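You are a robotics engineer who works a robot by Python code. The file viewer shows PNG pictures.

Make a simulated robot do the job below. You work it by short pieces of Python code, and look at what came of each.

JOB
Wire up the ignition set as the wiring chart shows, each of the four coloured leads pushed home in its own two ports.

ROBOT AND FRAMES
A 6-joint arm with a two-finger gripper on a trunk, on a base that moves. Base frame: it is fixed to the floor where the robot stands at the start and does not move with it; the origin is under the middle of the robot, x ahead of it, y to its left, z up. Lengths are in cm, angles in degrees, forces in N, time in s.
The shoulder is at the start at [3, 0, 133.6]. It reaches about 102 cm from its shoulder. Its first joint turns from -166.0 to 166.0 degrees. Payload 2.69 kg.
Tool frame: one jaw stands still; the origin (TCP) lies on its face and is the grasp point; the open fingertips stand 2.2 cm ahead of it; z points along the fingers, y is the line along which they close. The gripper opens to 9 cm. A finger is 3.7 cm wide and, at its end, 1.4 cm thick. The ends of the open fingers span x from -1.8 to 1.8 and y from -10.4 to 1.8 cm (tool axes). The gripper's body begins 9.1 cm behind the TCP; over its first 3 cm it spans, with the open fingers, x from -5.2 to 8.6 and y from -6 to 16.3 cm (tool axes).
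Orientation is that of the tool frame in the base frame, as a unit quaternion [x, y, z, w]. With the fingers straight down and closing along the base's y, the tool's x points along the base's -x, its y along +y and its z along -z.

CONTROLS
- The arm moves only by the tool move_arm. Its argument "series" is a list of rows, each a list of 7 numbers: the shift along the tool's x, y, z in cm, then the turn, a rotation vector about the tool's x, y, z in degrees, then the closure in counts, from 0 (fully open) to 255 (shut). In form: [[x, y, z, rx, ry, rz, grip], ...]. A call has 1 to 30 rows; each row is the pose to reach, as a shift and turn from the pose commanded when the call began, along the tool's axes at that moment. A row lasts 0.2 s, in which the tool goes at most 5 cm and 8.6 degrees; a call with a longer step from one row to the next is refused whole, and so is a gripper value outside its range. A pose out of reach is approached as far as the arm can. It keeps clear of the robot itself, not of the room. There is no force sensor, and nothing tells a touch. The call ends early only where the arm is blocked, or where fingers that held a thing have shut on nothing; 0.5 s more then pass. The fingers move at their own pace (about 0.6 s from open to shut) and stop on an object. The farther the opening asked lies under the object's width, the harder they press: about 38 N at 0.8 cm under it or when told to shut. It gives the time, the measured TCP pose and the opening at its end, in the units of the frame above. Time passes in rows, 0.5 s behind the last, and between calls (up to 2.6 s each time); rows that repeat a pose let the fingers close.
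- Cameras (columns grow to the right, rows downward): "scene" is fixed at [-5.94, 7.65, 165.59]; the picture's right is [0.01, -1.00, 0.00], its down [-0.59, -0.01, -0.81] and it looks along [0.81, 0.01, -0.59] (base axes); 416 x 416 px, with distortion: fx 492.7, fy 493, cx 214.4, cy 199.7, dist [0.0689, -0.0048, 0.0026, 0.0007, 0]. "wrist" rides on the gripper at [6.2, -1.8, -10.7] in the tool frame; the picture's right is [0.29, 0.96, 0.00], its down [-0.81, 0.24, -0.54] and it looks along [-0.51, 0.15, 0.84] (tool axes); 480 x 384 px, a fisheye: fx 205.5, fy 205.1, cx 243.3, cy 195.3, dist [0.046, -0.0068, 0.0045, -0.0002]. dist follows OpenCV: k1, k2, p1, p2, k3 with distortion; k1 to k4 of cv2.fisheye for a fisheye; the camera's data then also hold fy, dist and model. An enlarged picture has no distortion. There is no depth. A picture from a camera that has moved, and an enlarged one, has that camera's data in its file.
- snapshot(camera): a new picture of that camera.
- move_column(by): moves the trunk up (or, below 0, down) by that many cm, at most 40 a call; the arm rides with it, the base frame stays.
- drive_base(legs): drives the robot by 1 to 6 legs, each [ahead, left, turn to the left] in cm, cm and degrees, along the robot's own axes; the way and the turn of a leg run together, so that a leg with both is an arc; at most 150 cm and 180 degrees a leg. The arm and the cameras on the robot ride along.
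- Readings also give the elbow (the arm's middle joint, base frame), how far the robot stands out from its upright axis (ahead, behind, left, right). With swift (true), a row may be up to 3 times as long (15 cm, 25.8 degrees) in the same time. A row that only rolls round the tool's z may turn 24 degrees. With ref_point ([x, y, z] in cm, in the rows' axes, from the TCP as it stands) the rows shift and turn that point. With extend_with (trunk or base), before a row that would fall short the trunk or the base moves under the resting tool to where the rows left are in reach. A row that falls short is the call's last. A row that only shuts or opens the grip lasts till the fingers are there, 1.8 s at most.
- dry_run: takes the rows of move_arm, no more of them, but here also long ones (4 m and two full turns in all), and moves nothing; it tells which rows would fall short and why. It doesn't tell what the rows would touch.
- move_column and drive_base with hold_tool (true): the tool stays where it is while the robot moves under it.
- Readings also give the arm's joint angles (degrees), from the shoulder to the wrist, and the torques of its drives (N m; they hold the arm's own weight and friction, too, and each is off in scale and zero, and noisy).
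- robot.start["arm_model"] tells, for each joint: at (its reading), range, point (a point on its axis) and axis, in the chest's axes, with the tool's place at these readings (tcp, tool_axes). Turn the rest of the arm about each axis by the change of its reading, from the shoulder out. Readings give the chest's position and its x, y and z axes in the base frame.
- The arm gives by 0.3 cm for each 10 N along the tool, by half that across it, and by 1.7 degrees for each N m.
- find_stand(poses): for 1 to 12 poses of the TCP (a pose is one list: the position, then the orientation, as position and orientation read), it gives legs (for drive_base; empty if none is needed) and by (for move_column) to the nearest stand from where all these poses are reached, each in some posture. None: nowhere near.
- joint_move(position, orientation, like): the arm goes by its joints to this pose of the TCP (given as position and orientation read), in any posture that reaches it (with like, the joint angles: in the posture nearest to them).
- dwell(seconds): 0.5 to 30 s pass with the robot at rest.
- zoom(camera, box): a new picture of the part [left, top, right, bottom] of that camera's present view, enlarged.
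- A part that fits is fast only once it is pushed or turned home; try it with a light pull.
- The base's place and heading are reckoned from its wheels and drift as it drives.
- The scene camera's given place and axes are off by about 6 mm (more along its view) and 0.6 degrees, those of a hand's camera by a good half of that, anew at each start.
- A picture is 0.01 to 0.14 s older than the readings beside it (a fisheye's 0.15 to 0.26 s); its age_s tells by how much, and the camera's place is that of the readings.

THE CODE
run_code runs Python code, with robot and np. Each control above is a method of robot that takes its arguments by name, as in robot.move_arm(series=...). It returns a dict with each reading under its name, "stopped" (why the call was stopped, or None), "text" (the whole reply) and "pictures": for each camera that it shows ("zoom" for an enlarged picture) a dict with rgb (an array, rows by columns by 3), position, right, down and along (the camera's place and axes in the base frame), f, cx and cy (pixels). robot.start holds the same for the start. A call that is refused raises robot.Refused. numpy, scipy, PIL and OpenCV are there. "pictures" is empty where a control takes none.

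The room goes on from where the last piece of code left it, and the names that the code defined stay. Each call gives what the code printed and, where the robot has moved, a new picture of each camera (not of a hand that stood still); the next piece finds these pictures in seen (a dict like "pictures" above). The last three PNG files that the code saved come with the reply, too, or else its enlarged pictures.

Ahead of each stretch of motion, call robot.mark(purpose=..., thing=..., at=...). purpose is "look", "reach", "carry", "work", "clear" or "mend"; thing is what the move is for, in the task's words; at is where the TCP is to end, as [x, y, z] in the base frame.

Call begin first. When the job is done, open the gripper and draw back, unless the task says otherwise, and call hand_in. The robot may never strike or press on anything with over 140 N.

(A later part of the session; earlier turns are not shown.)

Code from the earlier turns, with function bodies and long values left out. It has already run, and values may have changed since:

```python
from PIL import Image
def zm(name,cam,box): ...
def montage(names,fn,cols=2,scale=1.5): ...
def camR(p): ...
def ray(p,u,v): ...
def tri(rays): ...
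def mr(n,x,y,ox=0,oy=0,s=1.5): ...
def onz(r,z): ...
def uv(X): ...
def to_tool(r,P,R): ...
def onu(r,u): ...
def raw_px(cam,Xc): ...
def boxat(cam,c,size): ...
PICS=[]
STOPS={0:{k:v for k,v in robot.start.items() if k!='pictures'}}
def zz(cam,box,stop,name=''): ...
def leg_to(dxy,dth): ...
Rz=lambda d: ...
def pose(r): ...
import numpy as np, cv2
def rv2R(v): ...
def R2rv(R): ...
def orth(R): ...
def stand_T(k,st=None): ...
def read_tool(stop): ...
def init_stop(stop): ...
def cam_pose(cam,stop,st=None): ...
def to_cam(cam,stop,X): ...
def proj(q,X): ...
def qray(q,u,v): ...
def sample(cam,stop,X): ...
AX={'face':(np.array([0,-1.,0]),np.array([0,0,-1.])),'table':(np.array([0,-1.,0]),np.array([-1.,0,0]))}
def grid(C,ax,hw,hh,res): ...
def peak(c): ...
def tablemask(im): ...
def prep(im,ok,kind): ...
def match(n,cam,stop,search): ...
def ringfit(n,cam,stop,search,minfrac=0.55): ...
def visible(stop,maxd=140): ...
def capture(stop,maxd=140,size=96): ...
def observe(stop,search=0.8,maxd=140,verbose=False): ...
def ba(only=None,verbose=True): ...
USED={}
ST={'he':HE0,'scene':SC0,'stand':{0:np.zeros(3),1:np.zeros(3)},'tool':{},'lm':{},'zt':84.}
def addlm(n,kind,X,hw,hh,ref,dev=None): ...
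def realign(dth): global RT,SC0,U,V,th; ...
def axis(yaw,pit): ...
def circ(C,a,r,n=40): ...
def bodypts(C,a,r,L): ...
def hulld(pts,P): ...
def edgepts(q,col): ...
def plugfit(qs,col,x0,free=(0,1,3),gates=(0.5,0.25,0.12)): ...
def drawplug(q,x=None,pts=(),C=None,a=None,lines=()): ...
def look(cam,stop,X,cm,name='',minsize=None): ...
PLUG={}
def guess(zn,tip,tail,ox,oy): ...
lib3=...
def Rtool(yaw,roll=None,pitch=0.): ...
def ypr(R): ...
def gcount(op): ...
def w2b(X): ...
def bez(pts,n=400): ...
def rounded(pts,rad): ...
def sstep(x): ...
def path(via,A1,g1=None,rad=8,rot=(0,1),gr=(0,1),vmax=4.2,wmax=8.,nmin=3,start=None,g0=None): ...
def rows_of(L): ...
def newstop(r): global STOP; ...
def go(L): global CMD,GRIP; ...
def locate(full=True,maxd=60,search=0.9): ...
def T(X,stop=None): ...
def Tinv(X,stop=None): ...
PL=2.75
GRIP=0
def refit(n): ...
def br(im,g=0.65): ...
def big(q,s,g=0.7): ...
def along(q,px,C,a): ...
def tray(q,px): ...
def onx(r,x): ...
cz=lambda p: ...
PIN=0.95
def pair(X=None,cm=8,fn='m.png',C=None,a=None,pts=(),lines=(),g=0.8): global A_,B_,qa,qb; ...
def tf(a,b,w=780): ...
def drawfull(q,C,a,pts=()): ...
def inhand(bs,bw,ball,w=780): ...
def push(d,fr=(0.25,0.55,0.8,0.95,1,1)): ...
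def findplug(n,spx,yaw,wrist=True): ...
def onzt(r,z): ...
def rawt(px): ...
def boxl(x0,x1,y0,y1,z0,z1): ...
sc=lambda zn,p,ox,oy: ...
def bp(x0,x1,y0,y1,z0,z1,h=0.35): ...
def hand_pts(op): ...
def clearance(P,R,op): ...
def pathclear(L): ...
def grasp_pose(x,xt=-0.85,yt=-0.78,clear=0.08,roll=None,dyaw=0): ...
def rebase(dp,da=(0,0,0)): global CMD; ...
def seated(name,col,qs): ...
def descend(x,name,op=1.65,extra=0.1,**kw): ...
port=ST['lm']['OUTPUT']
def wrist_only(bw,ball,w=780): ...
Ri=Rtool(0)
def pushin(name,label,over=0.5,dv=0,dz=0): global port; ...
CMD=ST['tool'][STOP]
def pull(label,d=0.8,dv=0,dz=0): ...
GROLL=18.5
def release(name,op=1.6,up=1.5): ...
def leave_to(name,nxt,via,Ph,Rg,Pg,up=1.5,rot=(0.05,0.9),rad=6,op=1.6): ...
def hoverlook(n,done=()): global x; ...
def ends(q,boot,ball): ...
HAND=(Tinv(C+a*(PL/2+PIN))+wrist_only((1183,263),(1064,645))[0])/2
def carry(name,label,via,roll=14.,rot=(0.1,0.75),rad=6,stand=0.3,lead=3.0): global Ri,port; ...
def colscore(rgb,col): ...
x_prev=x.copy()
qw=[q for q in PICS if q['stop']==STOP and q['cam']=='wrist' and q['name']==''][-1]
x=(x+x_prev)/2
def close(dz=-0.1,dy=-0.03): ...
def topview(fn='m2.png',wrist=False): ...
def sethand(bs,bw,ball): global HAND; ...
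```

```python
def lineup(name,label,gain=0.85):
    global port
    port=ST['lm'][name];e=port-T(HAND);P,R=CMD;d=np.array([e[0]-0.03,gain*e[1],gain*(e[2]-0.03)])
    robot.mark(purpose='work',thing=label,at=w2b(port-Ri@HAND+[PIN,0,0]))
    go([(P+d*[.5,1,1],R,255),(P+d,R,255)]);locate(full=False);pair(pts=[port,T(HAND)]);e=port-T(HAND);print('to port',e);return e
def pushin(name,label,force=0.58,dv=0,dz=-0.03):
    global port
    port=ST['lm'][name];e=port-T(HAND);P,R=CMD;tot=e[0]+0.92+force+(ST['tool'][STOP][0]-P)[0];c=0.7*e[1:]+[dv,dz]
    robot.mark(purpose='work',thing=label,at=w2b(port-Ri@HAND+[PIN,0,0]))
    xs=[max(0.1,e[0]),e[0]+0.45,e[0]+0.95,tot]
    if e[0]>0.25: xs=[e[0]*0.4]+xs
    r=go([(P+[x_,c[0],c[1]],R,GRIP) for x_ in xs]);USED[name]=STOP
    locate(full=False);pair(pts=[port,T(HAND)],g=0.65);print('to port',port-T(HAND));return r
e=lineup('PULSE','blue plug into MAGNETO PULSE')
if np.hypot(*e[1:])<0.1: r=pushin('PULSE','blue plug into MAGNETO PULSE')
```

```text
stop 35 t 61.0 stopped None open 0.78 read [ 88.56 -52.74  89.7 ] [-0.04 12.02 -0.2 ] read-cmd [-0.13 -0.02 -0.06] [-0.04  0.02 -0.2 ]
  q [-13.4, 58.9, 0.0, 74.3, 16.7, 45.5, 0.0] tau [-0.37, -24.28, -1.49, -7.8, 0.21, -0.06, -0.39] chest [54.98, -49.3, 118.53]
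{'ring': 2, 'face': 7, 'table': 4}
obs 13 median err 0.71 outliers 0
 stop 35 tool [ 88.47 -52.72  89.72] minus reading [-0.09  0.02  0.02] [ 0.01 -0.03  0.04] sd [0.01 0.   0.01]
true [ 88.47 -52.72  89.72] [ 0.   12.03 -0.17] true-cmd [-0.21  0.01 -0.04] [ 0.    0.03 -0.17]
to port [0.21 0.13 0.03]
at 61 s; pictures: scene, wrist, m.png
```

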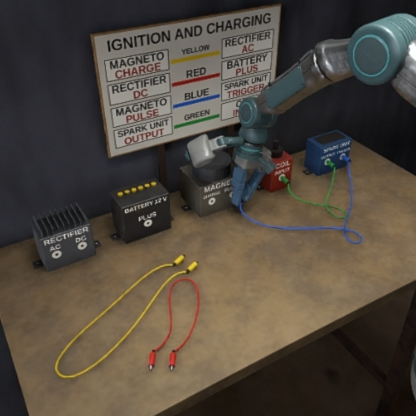

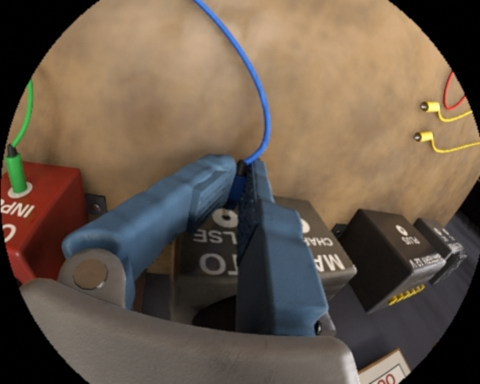

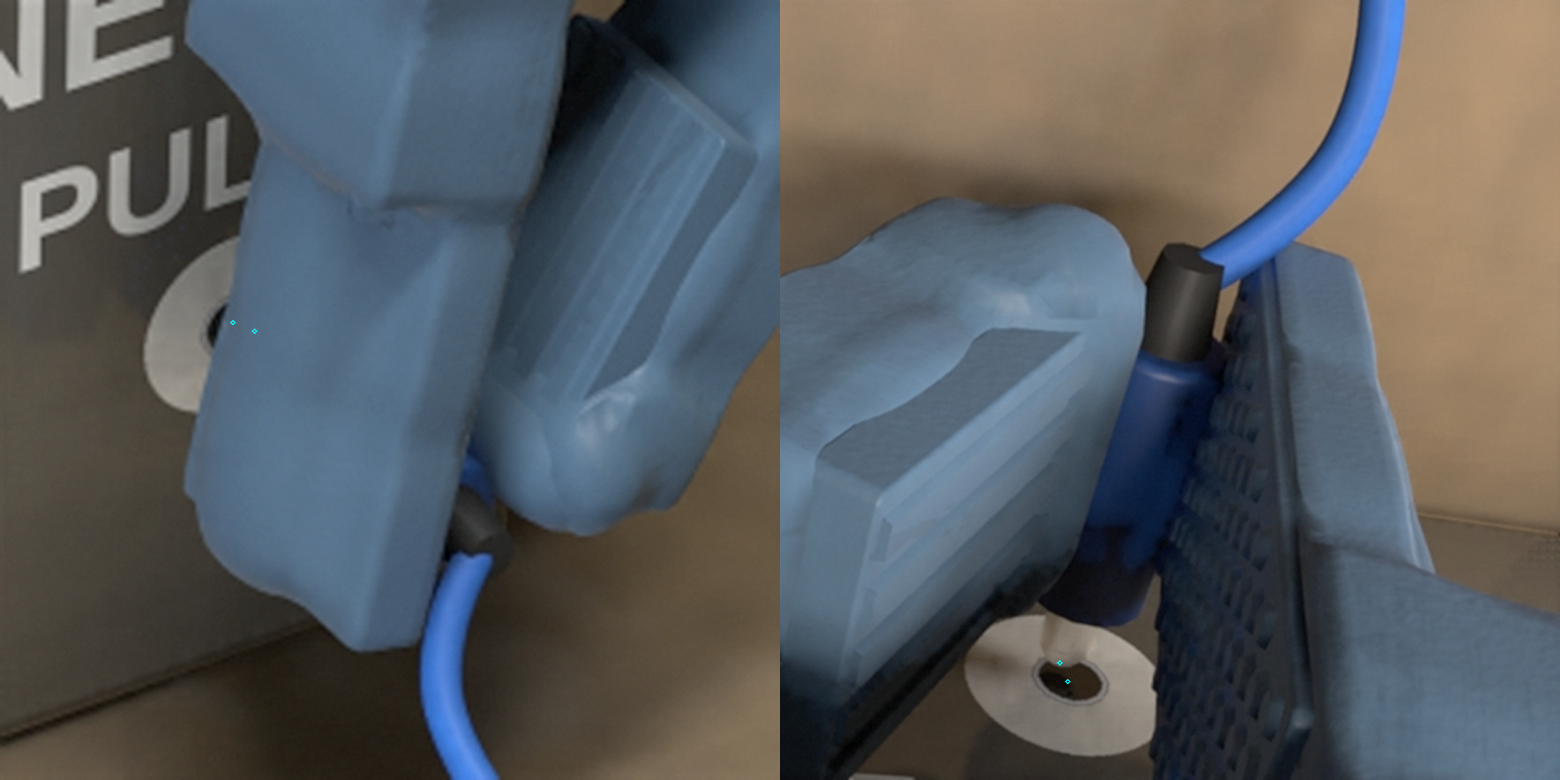

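```python
r=pushin('PULSE','blue plug into MAGNETO PULSE')
```

```text
stop 36 t 62.1 stopped None open 0.78 read [ 89.62 -52.6   89.79] [ 0.08 11.97 -0.81] read-cmd [-0.56  0.03  0.04] [ 0.08 -0.03 -0.81]
  q [-13.3, 60.8, 0.0, 70.1, 16.0, 48.4, 0.9] tau [1.81, -25.86, -1.89, -11.85, -0.06, -4.88, -0.46] chest [54.83, -49.4, 118.52]
{'ring': 2, 'face': 8, 'table': 5}
obs 15 median err 0.8 outliers 0
 stop 36 tool [ 89.38 -52.58  89.8 ] minus reading [-0.24  0.01  0.01] [-0.05 -0.2  -0.02] sd [0. 0. 0.]
true [ 89.38 -52.58  89.8 ] [ 0.05 11.92 -0.61] true-cmd [-0.8   0.05  0.04] [ 0.05 -0.08 -0.61]
to port [-0.69 -0.   -0.02]
at 62 s; pictures: scene, wrist, m.png
```

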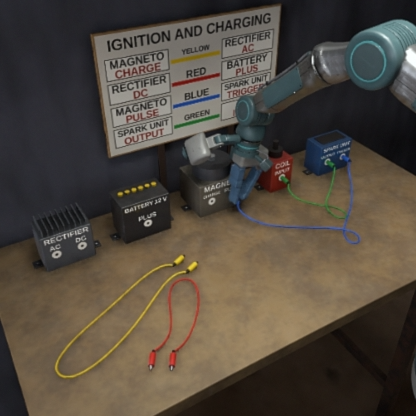

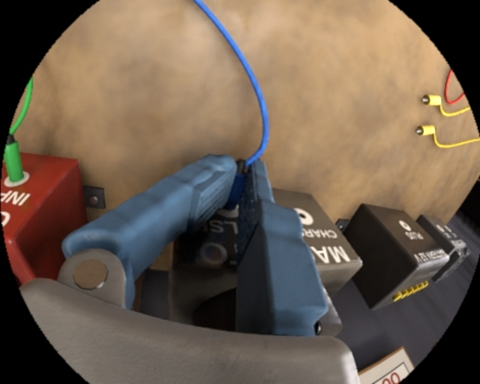

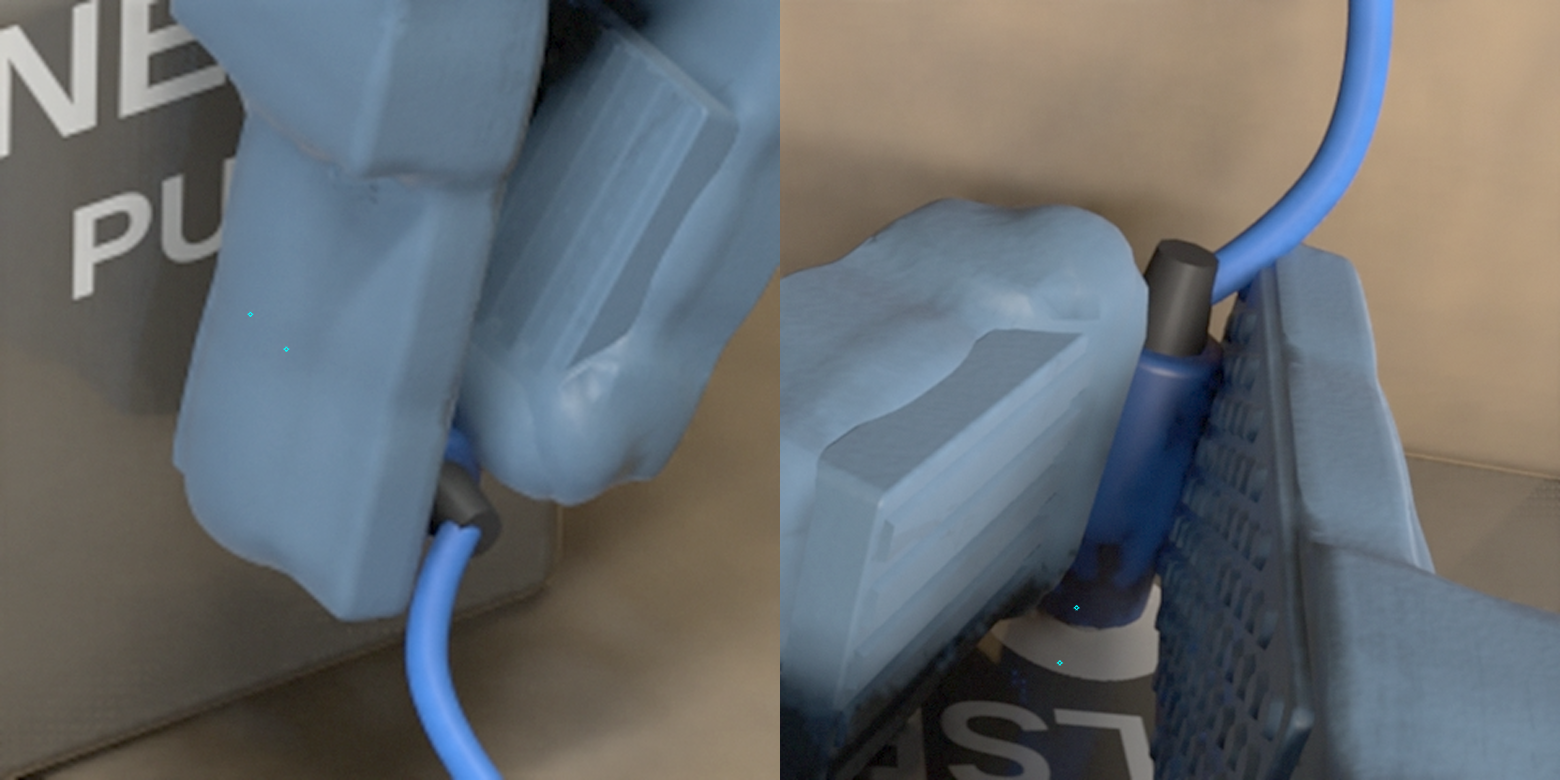

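```python
r=push([0.35,0,-0.03],fr=(0.6,1))
locate(full=False);pair(pts=[port,T(HAND)],g=0.65);print('to port',port-T(HAND))
```

```text
stop 37 t 62.6 stopped None open 0.76 read [ 89.63 -52.59  89.82] [ 0.1  11.95 -1.04] read-cmd [-0.9   0.04  0.1 ] [ 0.1  -0.05 -1.04]
  q [-13.3, 61.3, 0.0, 69.1, 15.8, 49.3, 1.2] tau [3.4, -25.07, -1.59, -15.71, -0.32, -8.21, -0.62] chest [54.71, -49.52, 118.39]
{'ring': 2, 'face': 8, 'table': 4}
obs 14 median err 0.82 outliers 0
 stop 37 tool [ 89.62 -52.59  89.81] minus reading [-0.01  0.01 -0.02] [-0.01 -0.24 -0.08] sd [0. 0. 0.]
true [ 89.62 -52.59  89.81] [ 0.02 11.94 -0.8 ] true-cmd [-0.91  0.04  0.08] [ 0.02 -0.06 -0.8 ]
to port [-0.93  0.   -0.02]
at 63 s; pictures: scene, wrist, m.png
```

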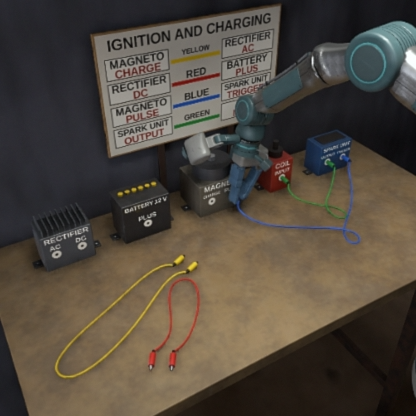

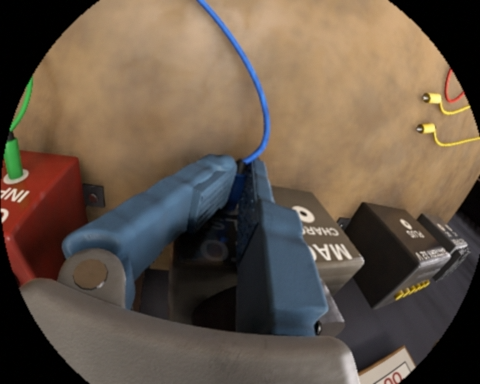

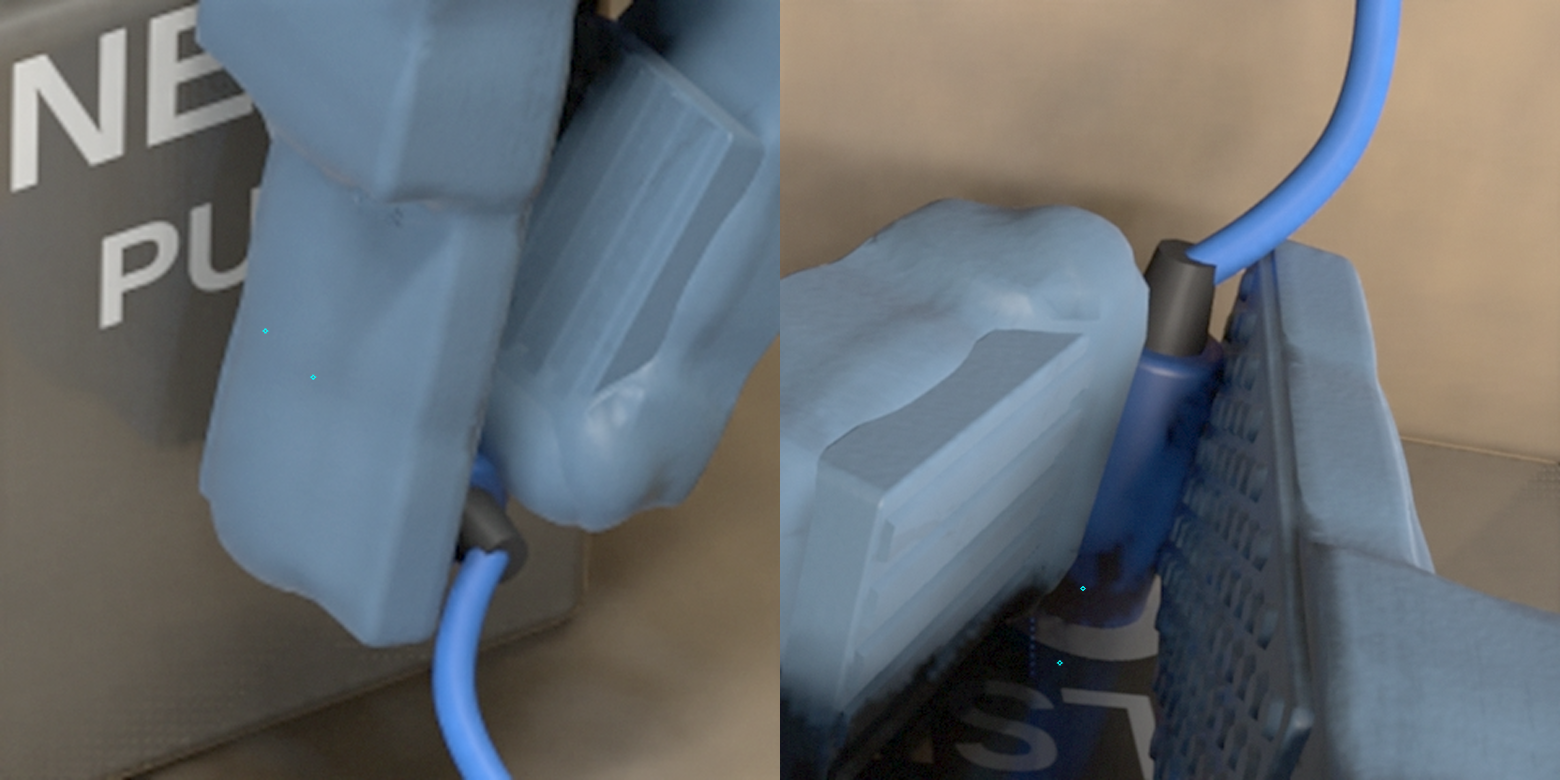

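```python
pull('blue plug in MAGNETO PULSE',1.03)
ims=[]
for n in('yL','yR'):
    x=refit(n);qs=[look('scene',STOP,x[:3],9,minsize=24),look('wrist',STOP,x[:3],7,minsize=24)]
    x[2]=ST['zt']+.67;x=PLUG[n]=plugfit(qs,'yellow',x,gates=(0.4,0.2,0.1));ims+=[drawfull(big(q,1.3),x[:3],axis(x[3],0)) for q in qs]
montage(ims,'m.png',scale=1)
```

```text
stop 38 t 63.4 stopped None open 0.76 read [ 89.67 -52.61  89.79] [ 0.16 11.81  0.  ] read-cmd [0.17 0.02 0.07] [ 0.16 -0.19  0.  ]
  q [-13.4, 60.0, 0.0, 71.6, 16.0, 46.9, 0.7] tau [0.15, -23.7, -1.57, -7.52, -0.29, -0.09, -0.29] chest [55.05, -49.22, 118.48]
{'ring': 2, 'face': 7, 'table': 4}
obs 13 median err 0.59 outliers 0
 stop 38 tool [ 89.6  -52.58  89.77] minus reading [-0.07  0.03 -0.02] [ 0.01  0.06 -0.09] sd [0. 0. 0.]
true [ 89.6  -52.58  89.77] [ 0.07 11.83 -0.06] true-cmd [0.1  0.05 0.05] [ 0.07 -0.17 -0.06]
to port [-0.93  0.   -0.03]
yellow fit [ 79.29 -29.61  84.46 -64.81   0.     0.6    2.75] n [294, 243] med mm [0.15, 0.27]
yellow fit [ 79.34 -29.65  84.4  -64.95   0.     0.6    2.75] n [286, 339] med mm [0.14, 0.15]
yellow fit [ 75.66 -31.32  84.45 -65.3    0.     0.6    2.75] n [283, 250] med mm [0.26, 0.28]
yellow fit [ 75.7  -31.35  84.4  -65.02   0.     0.6    2.75] n [258, 138] med mm [0.13, 0.22]
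at 63 s; pictures: scene, wrist, m.png
```

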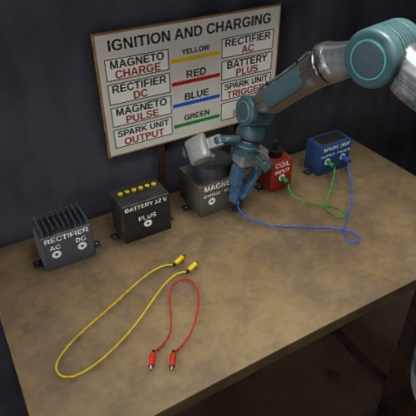

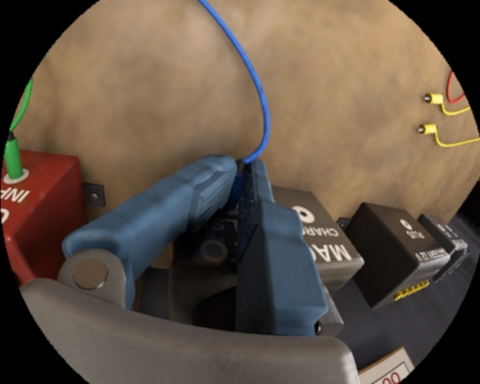

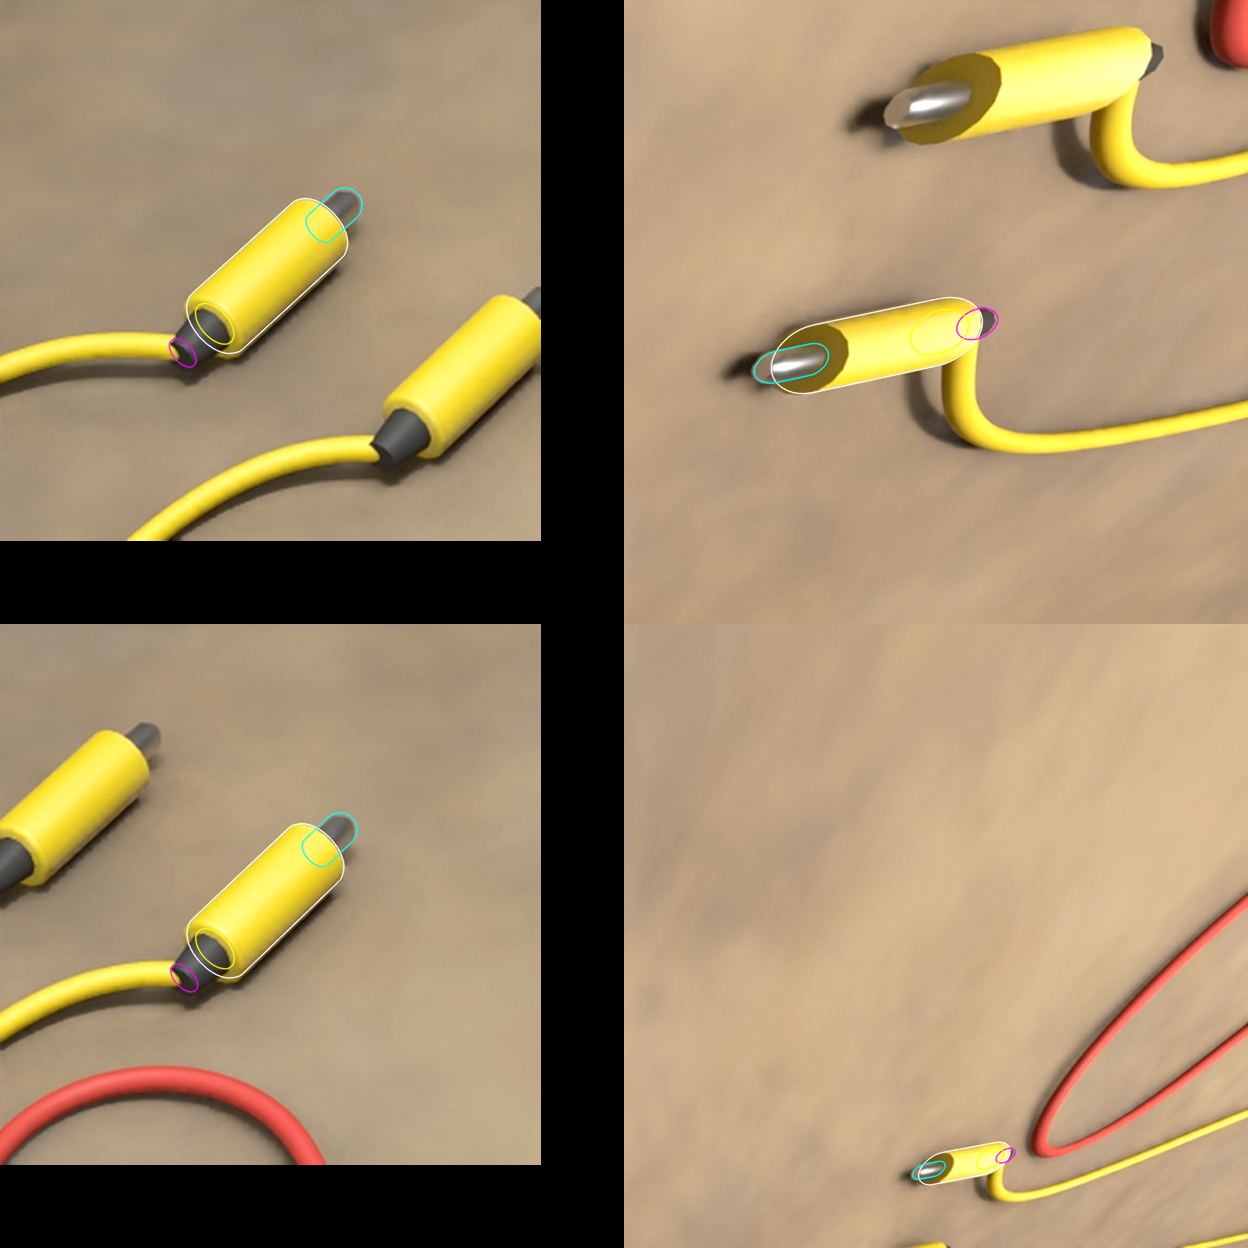

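```python
r=push([-0.16,0,0],fr=(1,));locate(full=False);e=port-T(HAND);print(e)
assert e[0]<-0.88 and r['joint torques'][5]>0.6
x=PLUG['yL'];x_prev=x.copy();Pg,Rg,c=grasp_pose(x,roll=GROLL,yt=-0.68,xt=-0.8);Ph=Pg+[0,0,1.8]-0.3*Rg[:,1]
leave_to('blue plug in MAGNETO PULSE','yellow lead, first plug',[[85.5,-50,92.5],[80,-32,91]],Ph,Rg,Pg,up=1.8,rad=6,rot=(0.15,0.95))
hoverlook('yL',[('PULSE','blue')])
```

```text
stop 39 t 63.8 stopped None open 0.81 read [ 89.58 -52.6   89.86] [ 0.12 11.92  0.34] read-cmd [0.24 0.03 0.14] [ 0.12 -0.08  0.34]
  q [-13.5, 59.7, 0.0, 72.3, 16.1, 46.2, 0.5] tau [-1.52, -22.87, -1.36, -5.17, -0.07, 2.43, -0.27] chest [55.02, -49.29, 118.5]
{'ring': 2, 'face': 7, 'table': 4}
obs 13 median err 0.65 outliers 0
 stop 39 tool [ 89.59 -52.58  89.77] minus reading [ 0.01  0.02 -0.09] [-0.11  0.22 -0.05] sd [0.   0.01 0.  ]
true [ 89.59 -52.58  89.77] [ 0.07 11.81  0.12] true-cmd [0.25 0.05 0.04] [ 0.07 -0.19  0.12]
[-0.92  0.   -0.03]
15 (1.65, 'mag')
every row is in reach
stop 40 t 65.2 stopped None open 1.59 read [ 88.73 -52.32  91.47] [ 0.08 11.99 -0.18] read-cmd [-0.16  0.13 -0.05] [ 0.08 -0.01 -0.18]
  q [-13.7, 57.5, 0.0, 74.0, 16.2, 47.1, 0.8] tau [-0.16, -24.82, -2.18, -8.25, 0.26, -0.13, -0.38] chest [55.04, -49.27, 118.5]
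stop 41 t 68.6 stopped None open 1.59 read [ 78.77 -28.94  87.59] [-65.05  18.21   0.24] read-cmd [-0.16  0.02 -0.06] [-0.1  -0.29  0.24]
  q [-40.4, 56.9, 0.0, 84.6, -12.6, 21.1, 114.7] tau [-0.39, -23.77, -1.98, -6.39, -0.17, -0.86, -0.43] chest [54.85, -49.33, 118.44]
{'ring': 4, 'face': 7, 'table': 10}
obs 808 median err 0.42 outliers 1
 stop 38 tool [ 89.61 -52.61  89.78] minus reading [-0.06  0.01 -0.02] [ 0.02  0.08 -0.07] sd [0.01 0.02 0.01]
 stop 39 tool [ 89.6  -52.61  89.77] minus reading [ 0.02 -0.01 -0.09] [-0.1   0.24 -0.03] sd [0.02 0.02 0.01]
 stop 40 tool [ 88.73 -52.32  91.47] minus reading [0. 0. 0.] [0. 0. 0.] sd [0.07 0.07 0.07]
 stop 41 tool [ 78.85 -28.69  87.61] minus reading [0.08 0.25 0.01] [-0.09 -0.04  0.02] sd [0.03 0.03 0.01]
 he [  6.26  -1.9  -10.67] [ 0.12  0.05 -0.15] sd [0. 0. 0.] zt 83.74 stand {0: array([-0.18, -1.83,  0.67]), 1: array([0., 0., 0.])}
true [ 78.85 -28.69  87.61] [-65.04  18.21   0.33] true-cmd [-0.07  0.27 -0.05] [-0.08 -0.29  0.33]
yellow fit [ 79.38 -29.67  84.4  -65.76   0.     0.6    2.75] n [375] med mm [0.2]
[-1.1  -0.94  3.07]
PULSE blue gap, yaw, pitch [-0.    2.33 -2.53]
at 69 s; pictures: scene, wrist, m.png
```

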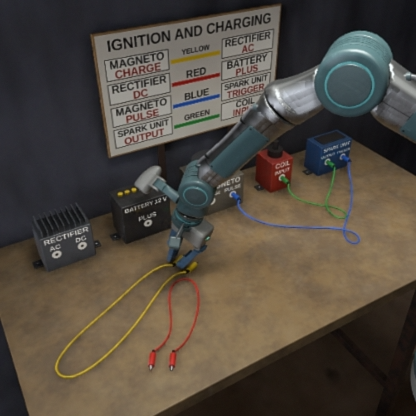

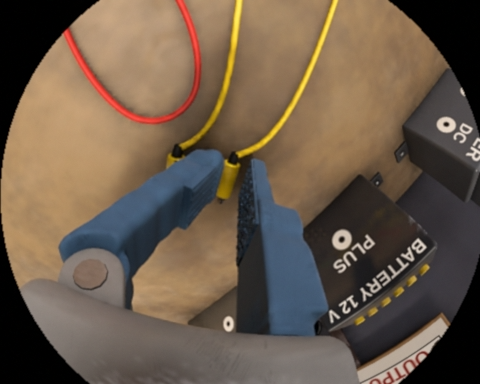

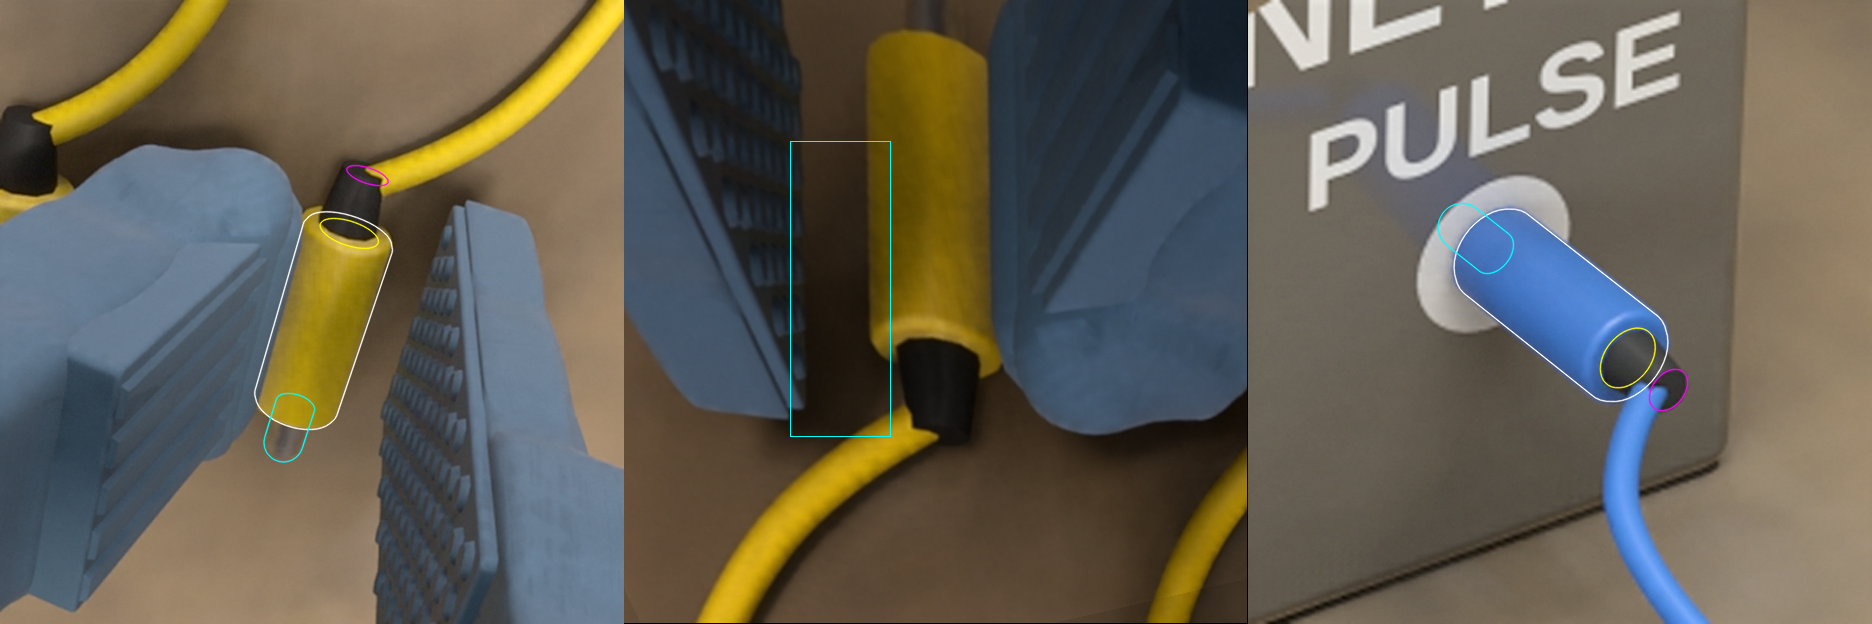

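```python
def fresh(full=False):
    global STOP
    r=robot.snapshot(camera='wrist');w=r['pictures']['wrist'];d=dict(STOPS[STOP]);d.update(campos=w['position'],camR=camR(w));print('cam moved',w['position']-STOPS[STOP]['campos'],w['age_s']);STOP+=1;STOPS[STOP]=d;init_stop(STOP);locate(full=full)
fresh();montage([PICS[-1]['rgb']],'m.png',cols=1,scale=0.2)
```

```text
cam moved [0. 0. 0.] 0.157
{'ring': 4, 'face': 7, 'table': 10}
obs 21 median err 0.46 outliers 0
 stop 42 tool [ 78.85 -28.69  87.6 ] minus reading [0.08 0.25 0.01] [-0.09 -0.05  0.02] sd [0.   0.   0.01]
true [ 78.85 -28.69  87.6 ] [-65.04  18.22   0.34] true-cmd [-0.07  0.27 -0.05] [-0.08 -0.28  0.34]
at 69 s; pictures: m.png
```

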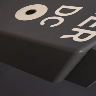

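```python
src=lib3[lib3.index('def path('):lib3.index('def rows_of')].replace("v=np.sin(np.pi/2*np.clip(np.minimum(t,1-t)/ra,0,1))","v=np.sin(np.pi/2*np.clip(t/(0.75*ra),0,1))*np.sin(np.pi/2*np.clip((1-t)/(1.2*ra),0,1))**2");exec(src)
def readpose(stop=None):
    stop=STOP if stop is None else stop;P,R=read_tool(stop);t,Q=stand_T(STOPS[stop]['stand']);return Q@P+t,Q@R
def descend(x,name,op=1.25,extra=0.15,**kw):
    Pg,Rg,c=grasp_pose(x,**kw);P,R=readpose();off=(CMD[0]-P)*0.6;off[2]=0;A=ypr(Rg)+0.5*(ypr(CMD[1])-ypr(R));Pc=Pg+off-[0,0,extra]
    print('clear',clearance(Pg,Rg,op));robot.mark(purpose='reach',thing=name,at=w2b(Pg))
    return path([Pc+[0,0,1.0]-0.12*Rg[:,1],Pc],A,gcount(op),rad=0.6,rot=(0,0.6),gr=(0,0.1),vmax=1.0)
x=(PLUG['yL']+x_prev)/2;x[3]=x_prev[3]
go(descend(x,'yellow lead, first plug',roll=GROLL,yt=-0.68,xt=-0.8))
locate(full=False);pair(C=x[:3],a=axis(x[3],0));print(Tinv(x[:3]),'tip height',T([0,0.1,2.29])[2]-ST['zt'])
```

```text
clear (3.74, 'bat', array([-5.2, 13.4, -9.1]))
stop 43 t 69.6 stopped None open 1.18 read [ 79.12 -28.93  86.06] [-65.03  18.6   -0.07] read-cmd [-0.17 -0.07  0.25] [-0.13 -0.04  0.05]
  q [-40.1, 58.9, 0.0, 83.5, -12.6, 19.8, 114.5] tau [-0.46, -20.45, -1.72, -7.26, -0.21, -1.54, -0.37] chest [54.87, -49.21, 118.29]
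{'ring': 2, 'face': 7, 'table': 6}
obs 15 median err 0.41 outliers 0
 stop 43 tool [ 79.17 -28.77  86.02] minus reading [ 0.05  0.16 -0.03] [-0.05  0.01  0.07] sd [0.01 0.01 0.01]
true [ 79.17 -28.77  86.02] [-64.97  18.57  -0.03] true-cmd [-0.12  0.1   0.21] [-0.06 -0.07  0.09]
[-0.89 -0.71  1.47] tip height 0.1420367484973042
at 70 s; pictures: scene, wrist, m.png
```

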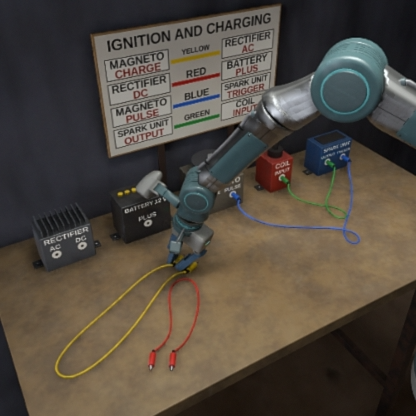

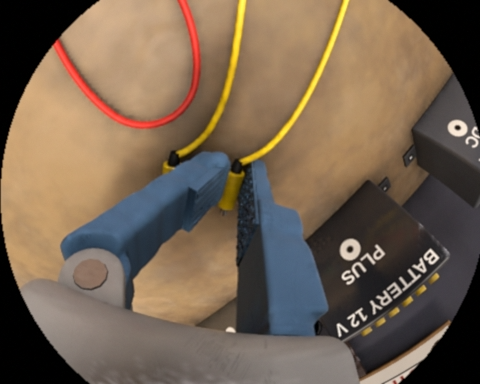

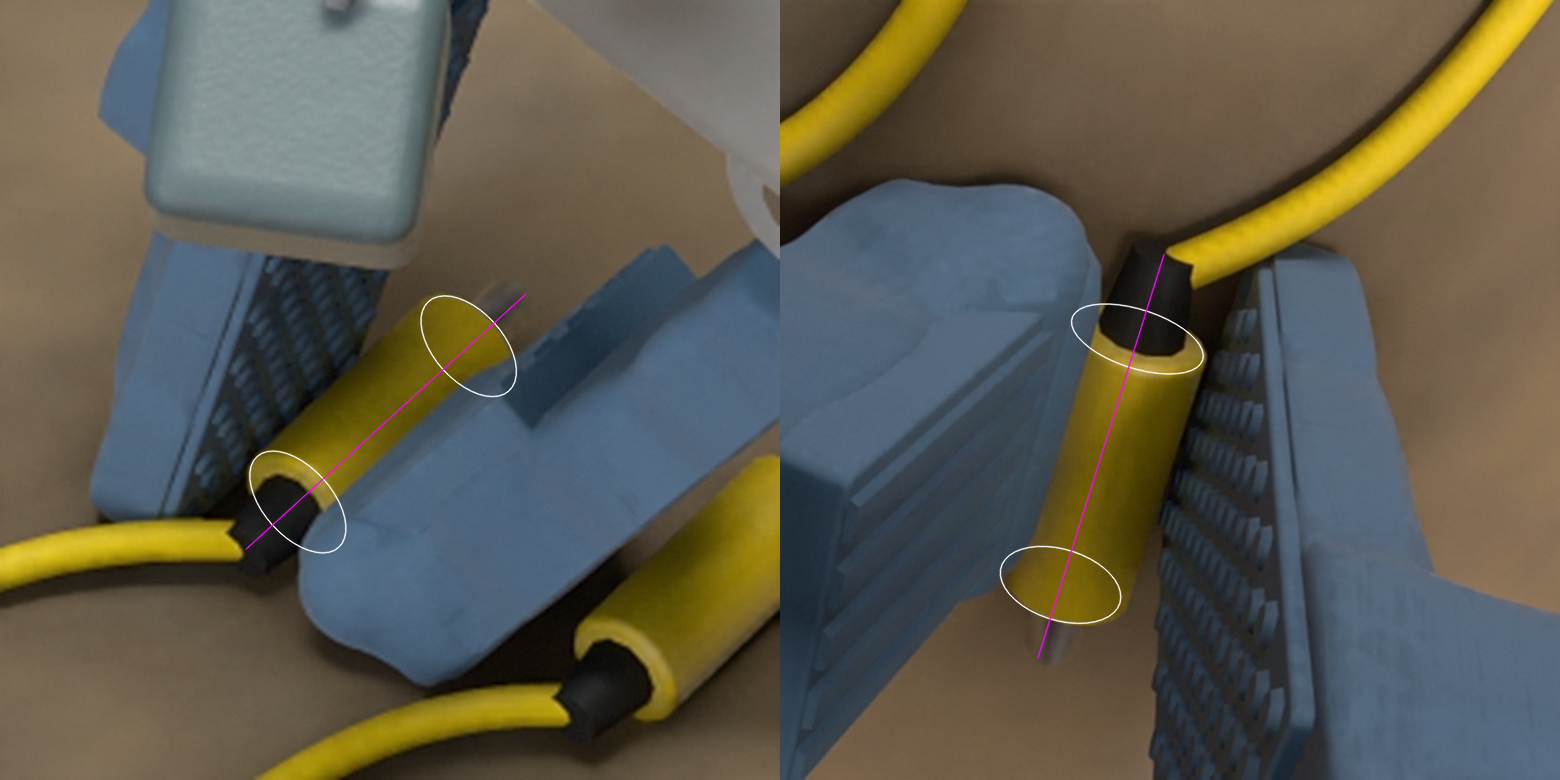

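```python
r=close()
```

```text
stop 44 t 70.4 stopped None open 0.8 read [ 79.12 -28.93  86.06] [-65.03  18.71  -0.08] read-cmd [-0.15 -0.06  0.35] [-0.13  0.06  0.04]
  q [-40.2, 58.9, 0.0, 83.5, -12.8, 19.7, 114.7] tau [-1.45, -19.18, -1.04, -6.2, -0.09, -0.93, -0.37] chest [54.89, -49.24, 118.28]
{'ring': 2, 'face': 7, 'table': 7}
obs 16 median err 0.37 outliers 0
 stop 44 tool [ 79.17 -28.77  86.03] minus reading [ 0.05  0.16 -0.03] [-0.09 -0.01  0.07] sd [0.01 0.01 0.01]
true [ 79.17 -28.77  86.03] [-64.97  18.68  -0.  ] true-cmd [-0.1   0.11  0.32] [-0.06  0.04  0.12]
tip height 0.14561412010226604
at 70 s; pictures: scene, wrist, m.png
```

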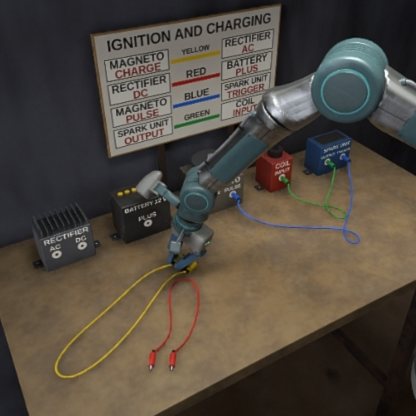

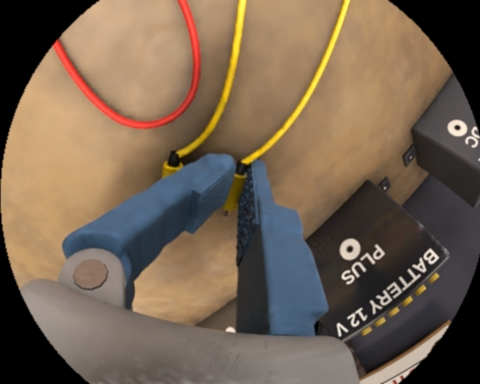

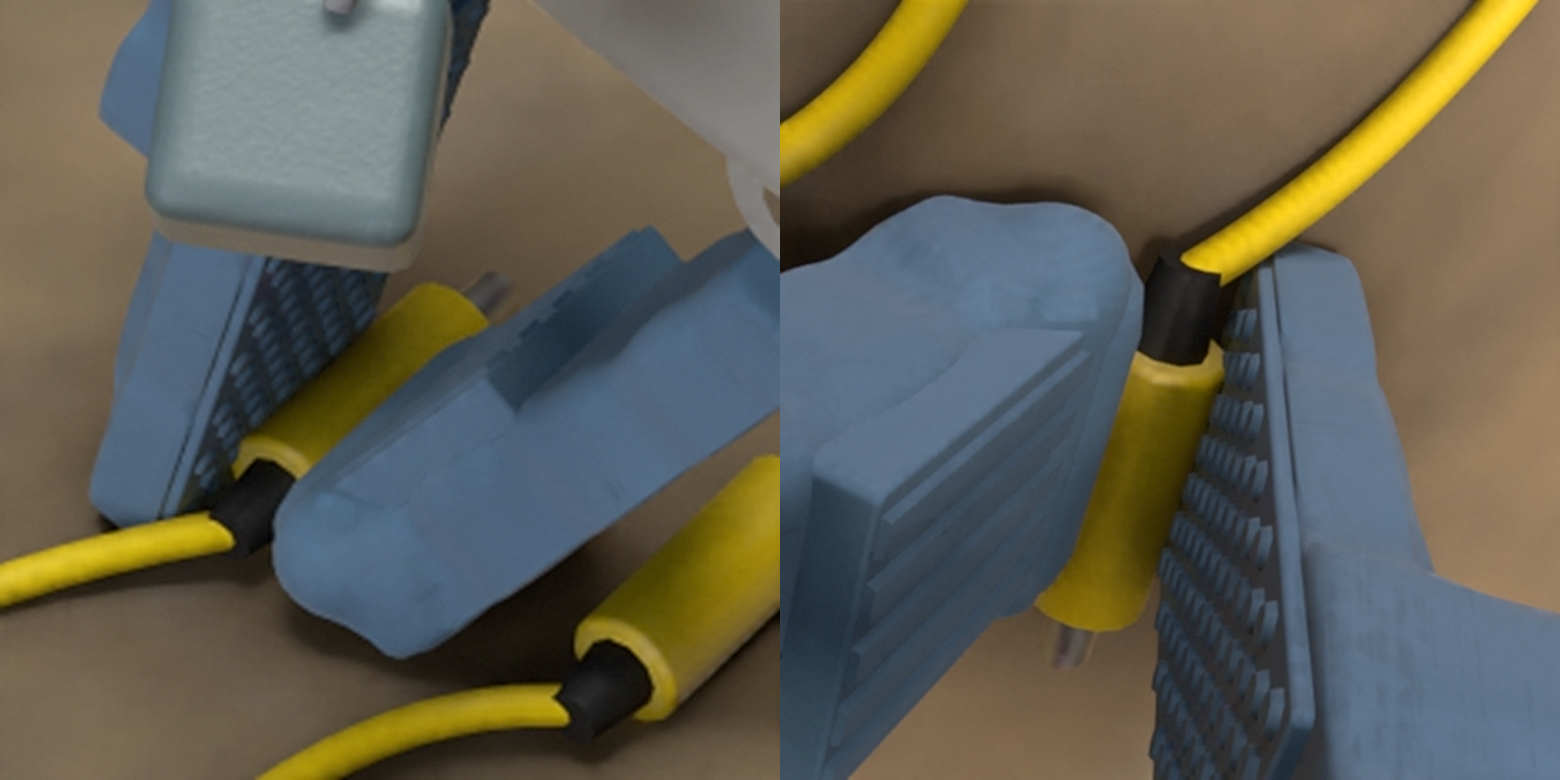

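```python
sethand((229,533),(1190,264),(1064,646))
carry('CHARGE','yellow lead to MAGNETO CHARGE',[[81,-37,90.2]],roll=12,rad=5,lead=4,rot=(0.08,0.85))
```

```text
(array([-3.19, -0.51,  1.36]), array([-1., -0.,  0.]))
boot [ 1.28 -0.48  1.48] miss 0.004 tip [-3.24 -0.5   1.43] axis [-1.   -0.01 -0.01]
HAND [-3.22 -0.5   1.39]
16 (0.54, 'fly')
Traceback (most recent call last):
  File "code64", line 2, in <module>
    carry('CHARGE','yellow lead to MAGNETO CHARGE',[[81,-37,90.2]],roll=12,rad=5,lead=4,rot=(0.08,0.85))
    ~~~~~^^^^^^^^^^^^^^^^^^^^^^^^^^^^^^^^^^^^^^^^^^^^^^^^^^^^^^^^^^^^^^^^^^^^^^^^^^^^^^^^^^^^^^^^^^^^^^^
  File "code49", line 6, in carry
    L=path([P+[0,0,2.5]]+via+[Pi-[lead,0,0],Pi],[0,roll,0],rad=rad,rot=rot);cl=pathclear(L);print(len(L),min(cl));assert min(cl)[0]>0.7
                                                                                                                         ^^^^^^^^^^^^^^
AssertionError
at 70 s; pictures: none, as the robot has not moved
```

```python
def carry(name,label,via,roll=14.,rot=(0.1,0.75),rad=6,stand=0.3,lead=3.0,lift=True):
    global port,Ri
    port=ST['lm'][name];Ri=Rtool(0,roll);Pi=port-Ri@HAND+[-stand,0,0];P,R=CMD
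    L=path(([P+[0,0,2.5]] if lift else [])+via+[Pi-[lead,0,0],Pi],[0,roll,0],rad=rad,rot=rot);cl=pathclear(L);print(len(L),cl[-6:]);assert min(cl)[0]>0.5
    t=robot.dry_run(series=rows_of(L))['text'];print(t);assert 'every row' in t
    robot.mark(purpose='carry',thing=label,at=w2b(Pi));go(L);locate();port=ST['lm'][name];pair(pts=[port,T(HAND)],g=0.65);print('to port',port-T(HAND))
carry('CHARGE','yellow lead to MAGNETO CHARGE',[[81,-37,90.2]],roll=10,rad=5,lead=4,rot=(0.08,0.85))
```

```text
16 [(4.5, 'fly'), (2.87, 'fly'), (1.48, 'fly'), (0.72, 'fly'), (0.69, 'fly'), (0.69, 'fly')]
every row is in reach
stop 45 t 73.8 stopped None open 0.83 read [ 88.28 -45.83  89.69] [-0.15  9.78 -0.13] read-cmd [-0.06  0.09 -0.01] [-0.15 -0.22 -0.13]
  q [-19.8, 60.9, 0.0, 69.6, 12.8, 47.0, 9.6] tau [-1.19, -24.73, -1.51, -7.78, 0.14, -0.21, -0.38] chest [55.03, -49.32, 118.47]
{'ring': 2, 'face': 7, 'table': 5}
obs 874 median err 0.42 outliers 1
 stop 42 tool [ 78.83 -28.74  87.61] minus reading [0.07 0.2  0.01] [-0.08 -0.05  0.01] sd [0.02 0.02 0.01]
 stop 43 tool [ 79.16 -28.82  86.03] minus reading [ 0.03  0.11 -0.03] [-0.05  0.01  0.06] sd [0.02 0.02 0.02]
 stop 44 tool [ 79.15 -28.82  86.03] minus reading [ 0.04  0.11 -0.03] [-0.08 -0.01  0.06] sd [0.02 0.02 0.02]
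 stop 45 tool [ 88.21 -45.95  89.66] minus reading [-0.08 -0.13 -0.03] [0.04 0.02 0.01] sd [0.02 0.01 0.02]
 he [  6.27  -1.9  -10.67] [ 0.12  0.06 -0.18] sd [0. 0. 0.] zt 83.76 stand {0: array([-0.13, -1.9 ,  0.66]), 1: array([0., 0., 0.])}
true [ 88.21 -45.95  89.66] [-0.13  9.81 -0.15] true-cmd [-0.13 -0.03 -0.03] [-0.13 -0.19 -0.15]
to port [0.41 0.03 0.05]
at 74 s; pictures: scene, wrist, m.png
```

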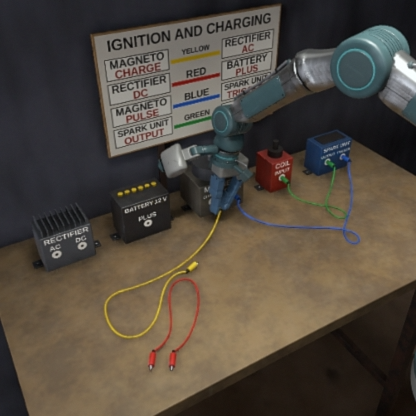

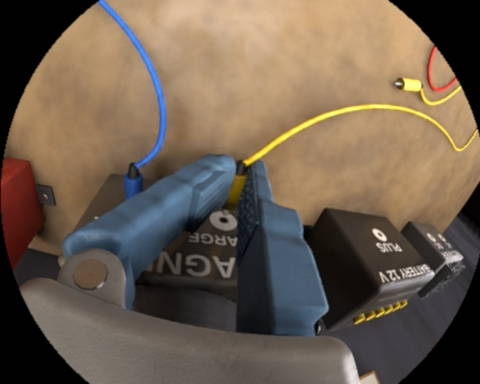

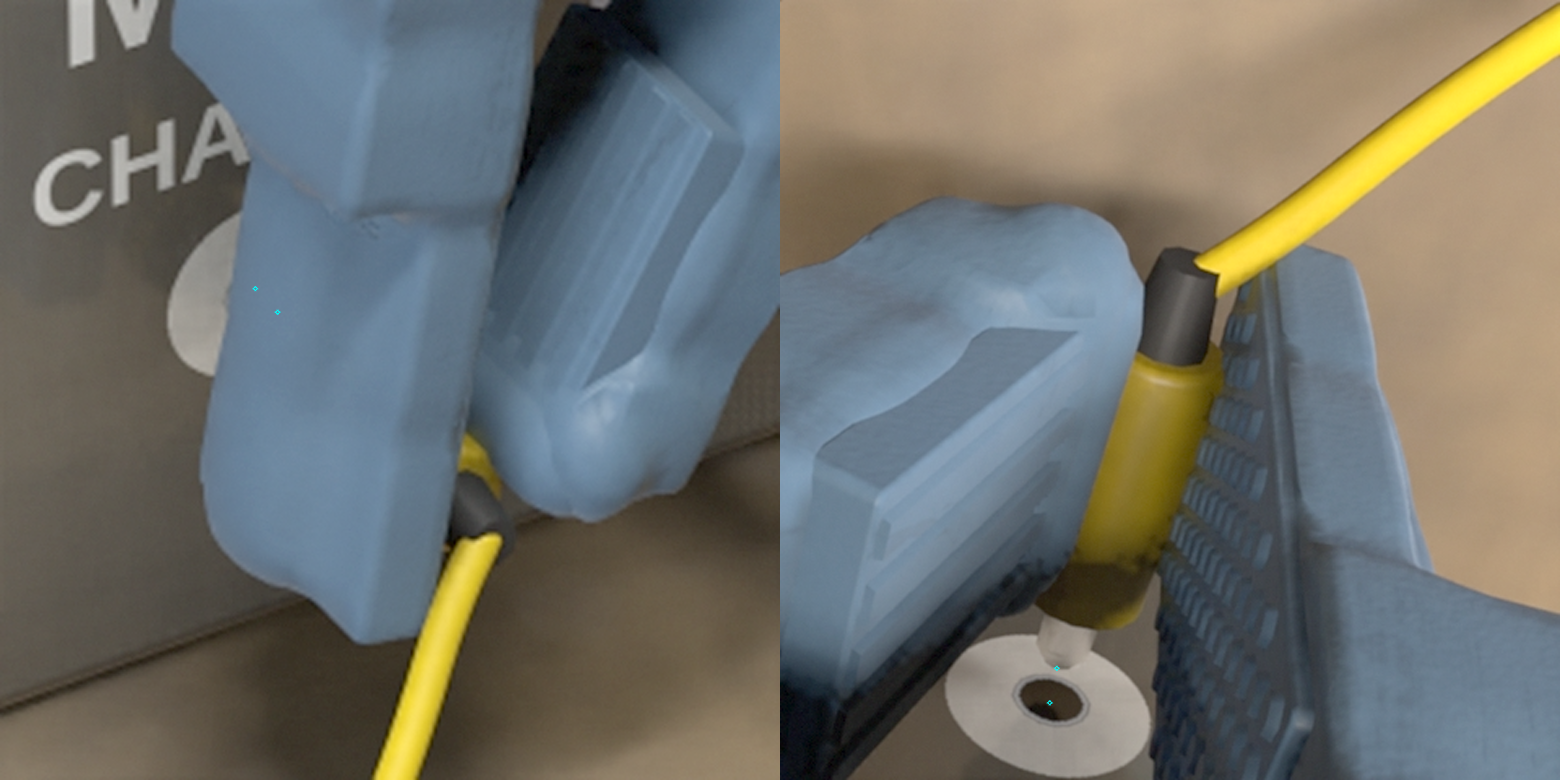

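```python
def pushin(name,label,force=0.58,dv=0,dz=-0.05):
    global port
    port=ST['lm'][name];e=port-T(HAND);P,R=CMD;tot=e[0]+0.92+force+(ST['tool'][STOP][0]-P)[0];c=0.6*e[1:]+[dv,dz]
    robot.mark(purpose='work',thing=label,at=w2b(port-Ri@HAND+[PIN,0,0]))
    xs=[0.2,0.6,1.1,tot-0.2,tot]
    r=go([(P+[x_,c[0],c[1]],R,GRIP) for x_ in xs]);USED[name]=STOP
    locate(full=False);pair(pts=[port,T(HAND)],g=0.65);e=port-T(HAND);print('to port',e);return r['stopped'] is None and -1.02<e[0]<-0.85
if pushin('CHARGE','yellow plug into MAGNETO CHARGE',dv=-0.02): pull('yellow plug in MAGNETO CHARGE',0.76)
topview()
```

```text
stop 46 t 75.1 stopped None open 0.69 read [ 89.5  -45.84  89.79] [-0.15  9.75 -0.67] read-cmd [-0.62  0.09  0.12] [-0.15 -0.25 -0.67]
  q [-19.4, 63.3, 0.0, 64.4, 12.3, 50.4, 10.1] tau [1.9, -25.28, -2.58, -12.82, -0.4, -5.54, -0.42] chest [54.8, -49.47, 118.6]
{'ring': 1, 'face': 6, 'table': 6}
obs 13 median err 0.58 outliers 0
 stop 46 tool [ 89.46 -45.95  89.74] minus reading [-0.04 -0.11 -0.05] [-0.02 -0.28 -0.11] sd [0.01 0.02 0.01]
true [ 89.46 -45.95  89.74] [-0.25  9.73 -0.39] true-cmd [-0.66 -0.03  0.07] [-0.25 -0.27 -0.39]
to port [-0.83  0.03 -0.01]
at 75 s; pictures: scene, wrist, m.png, m2.png
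```

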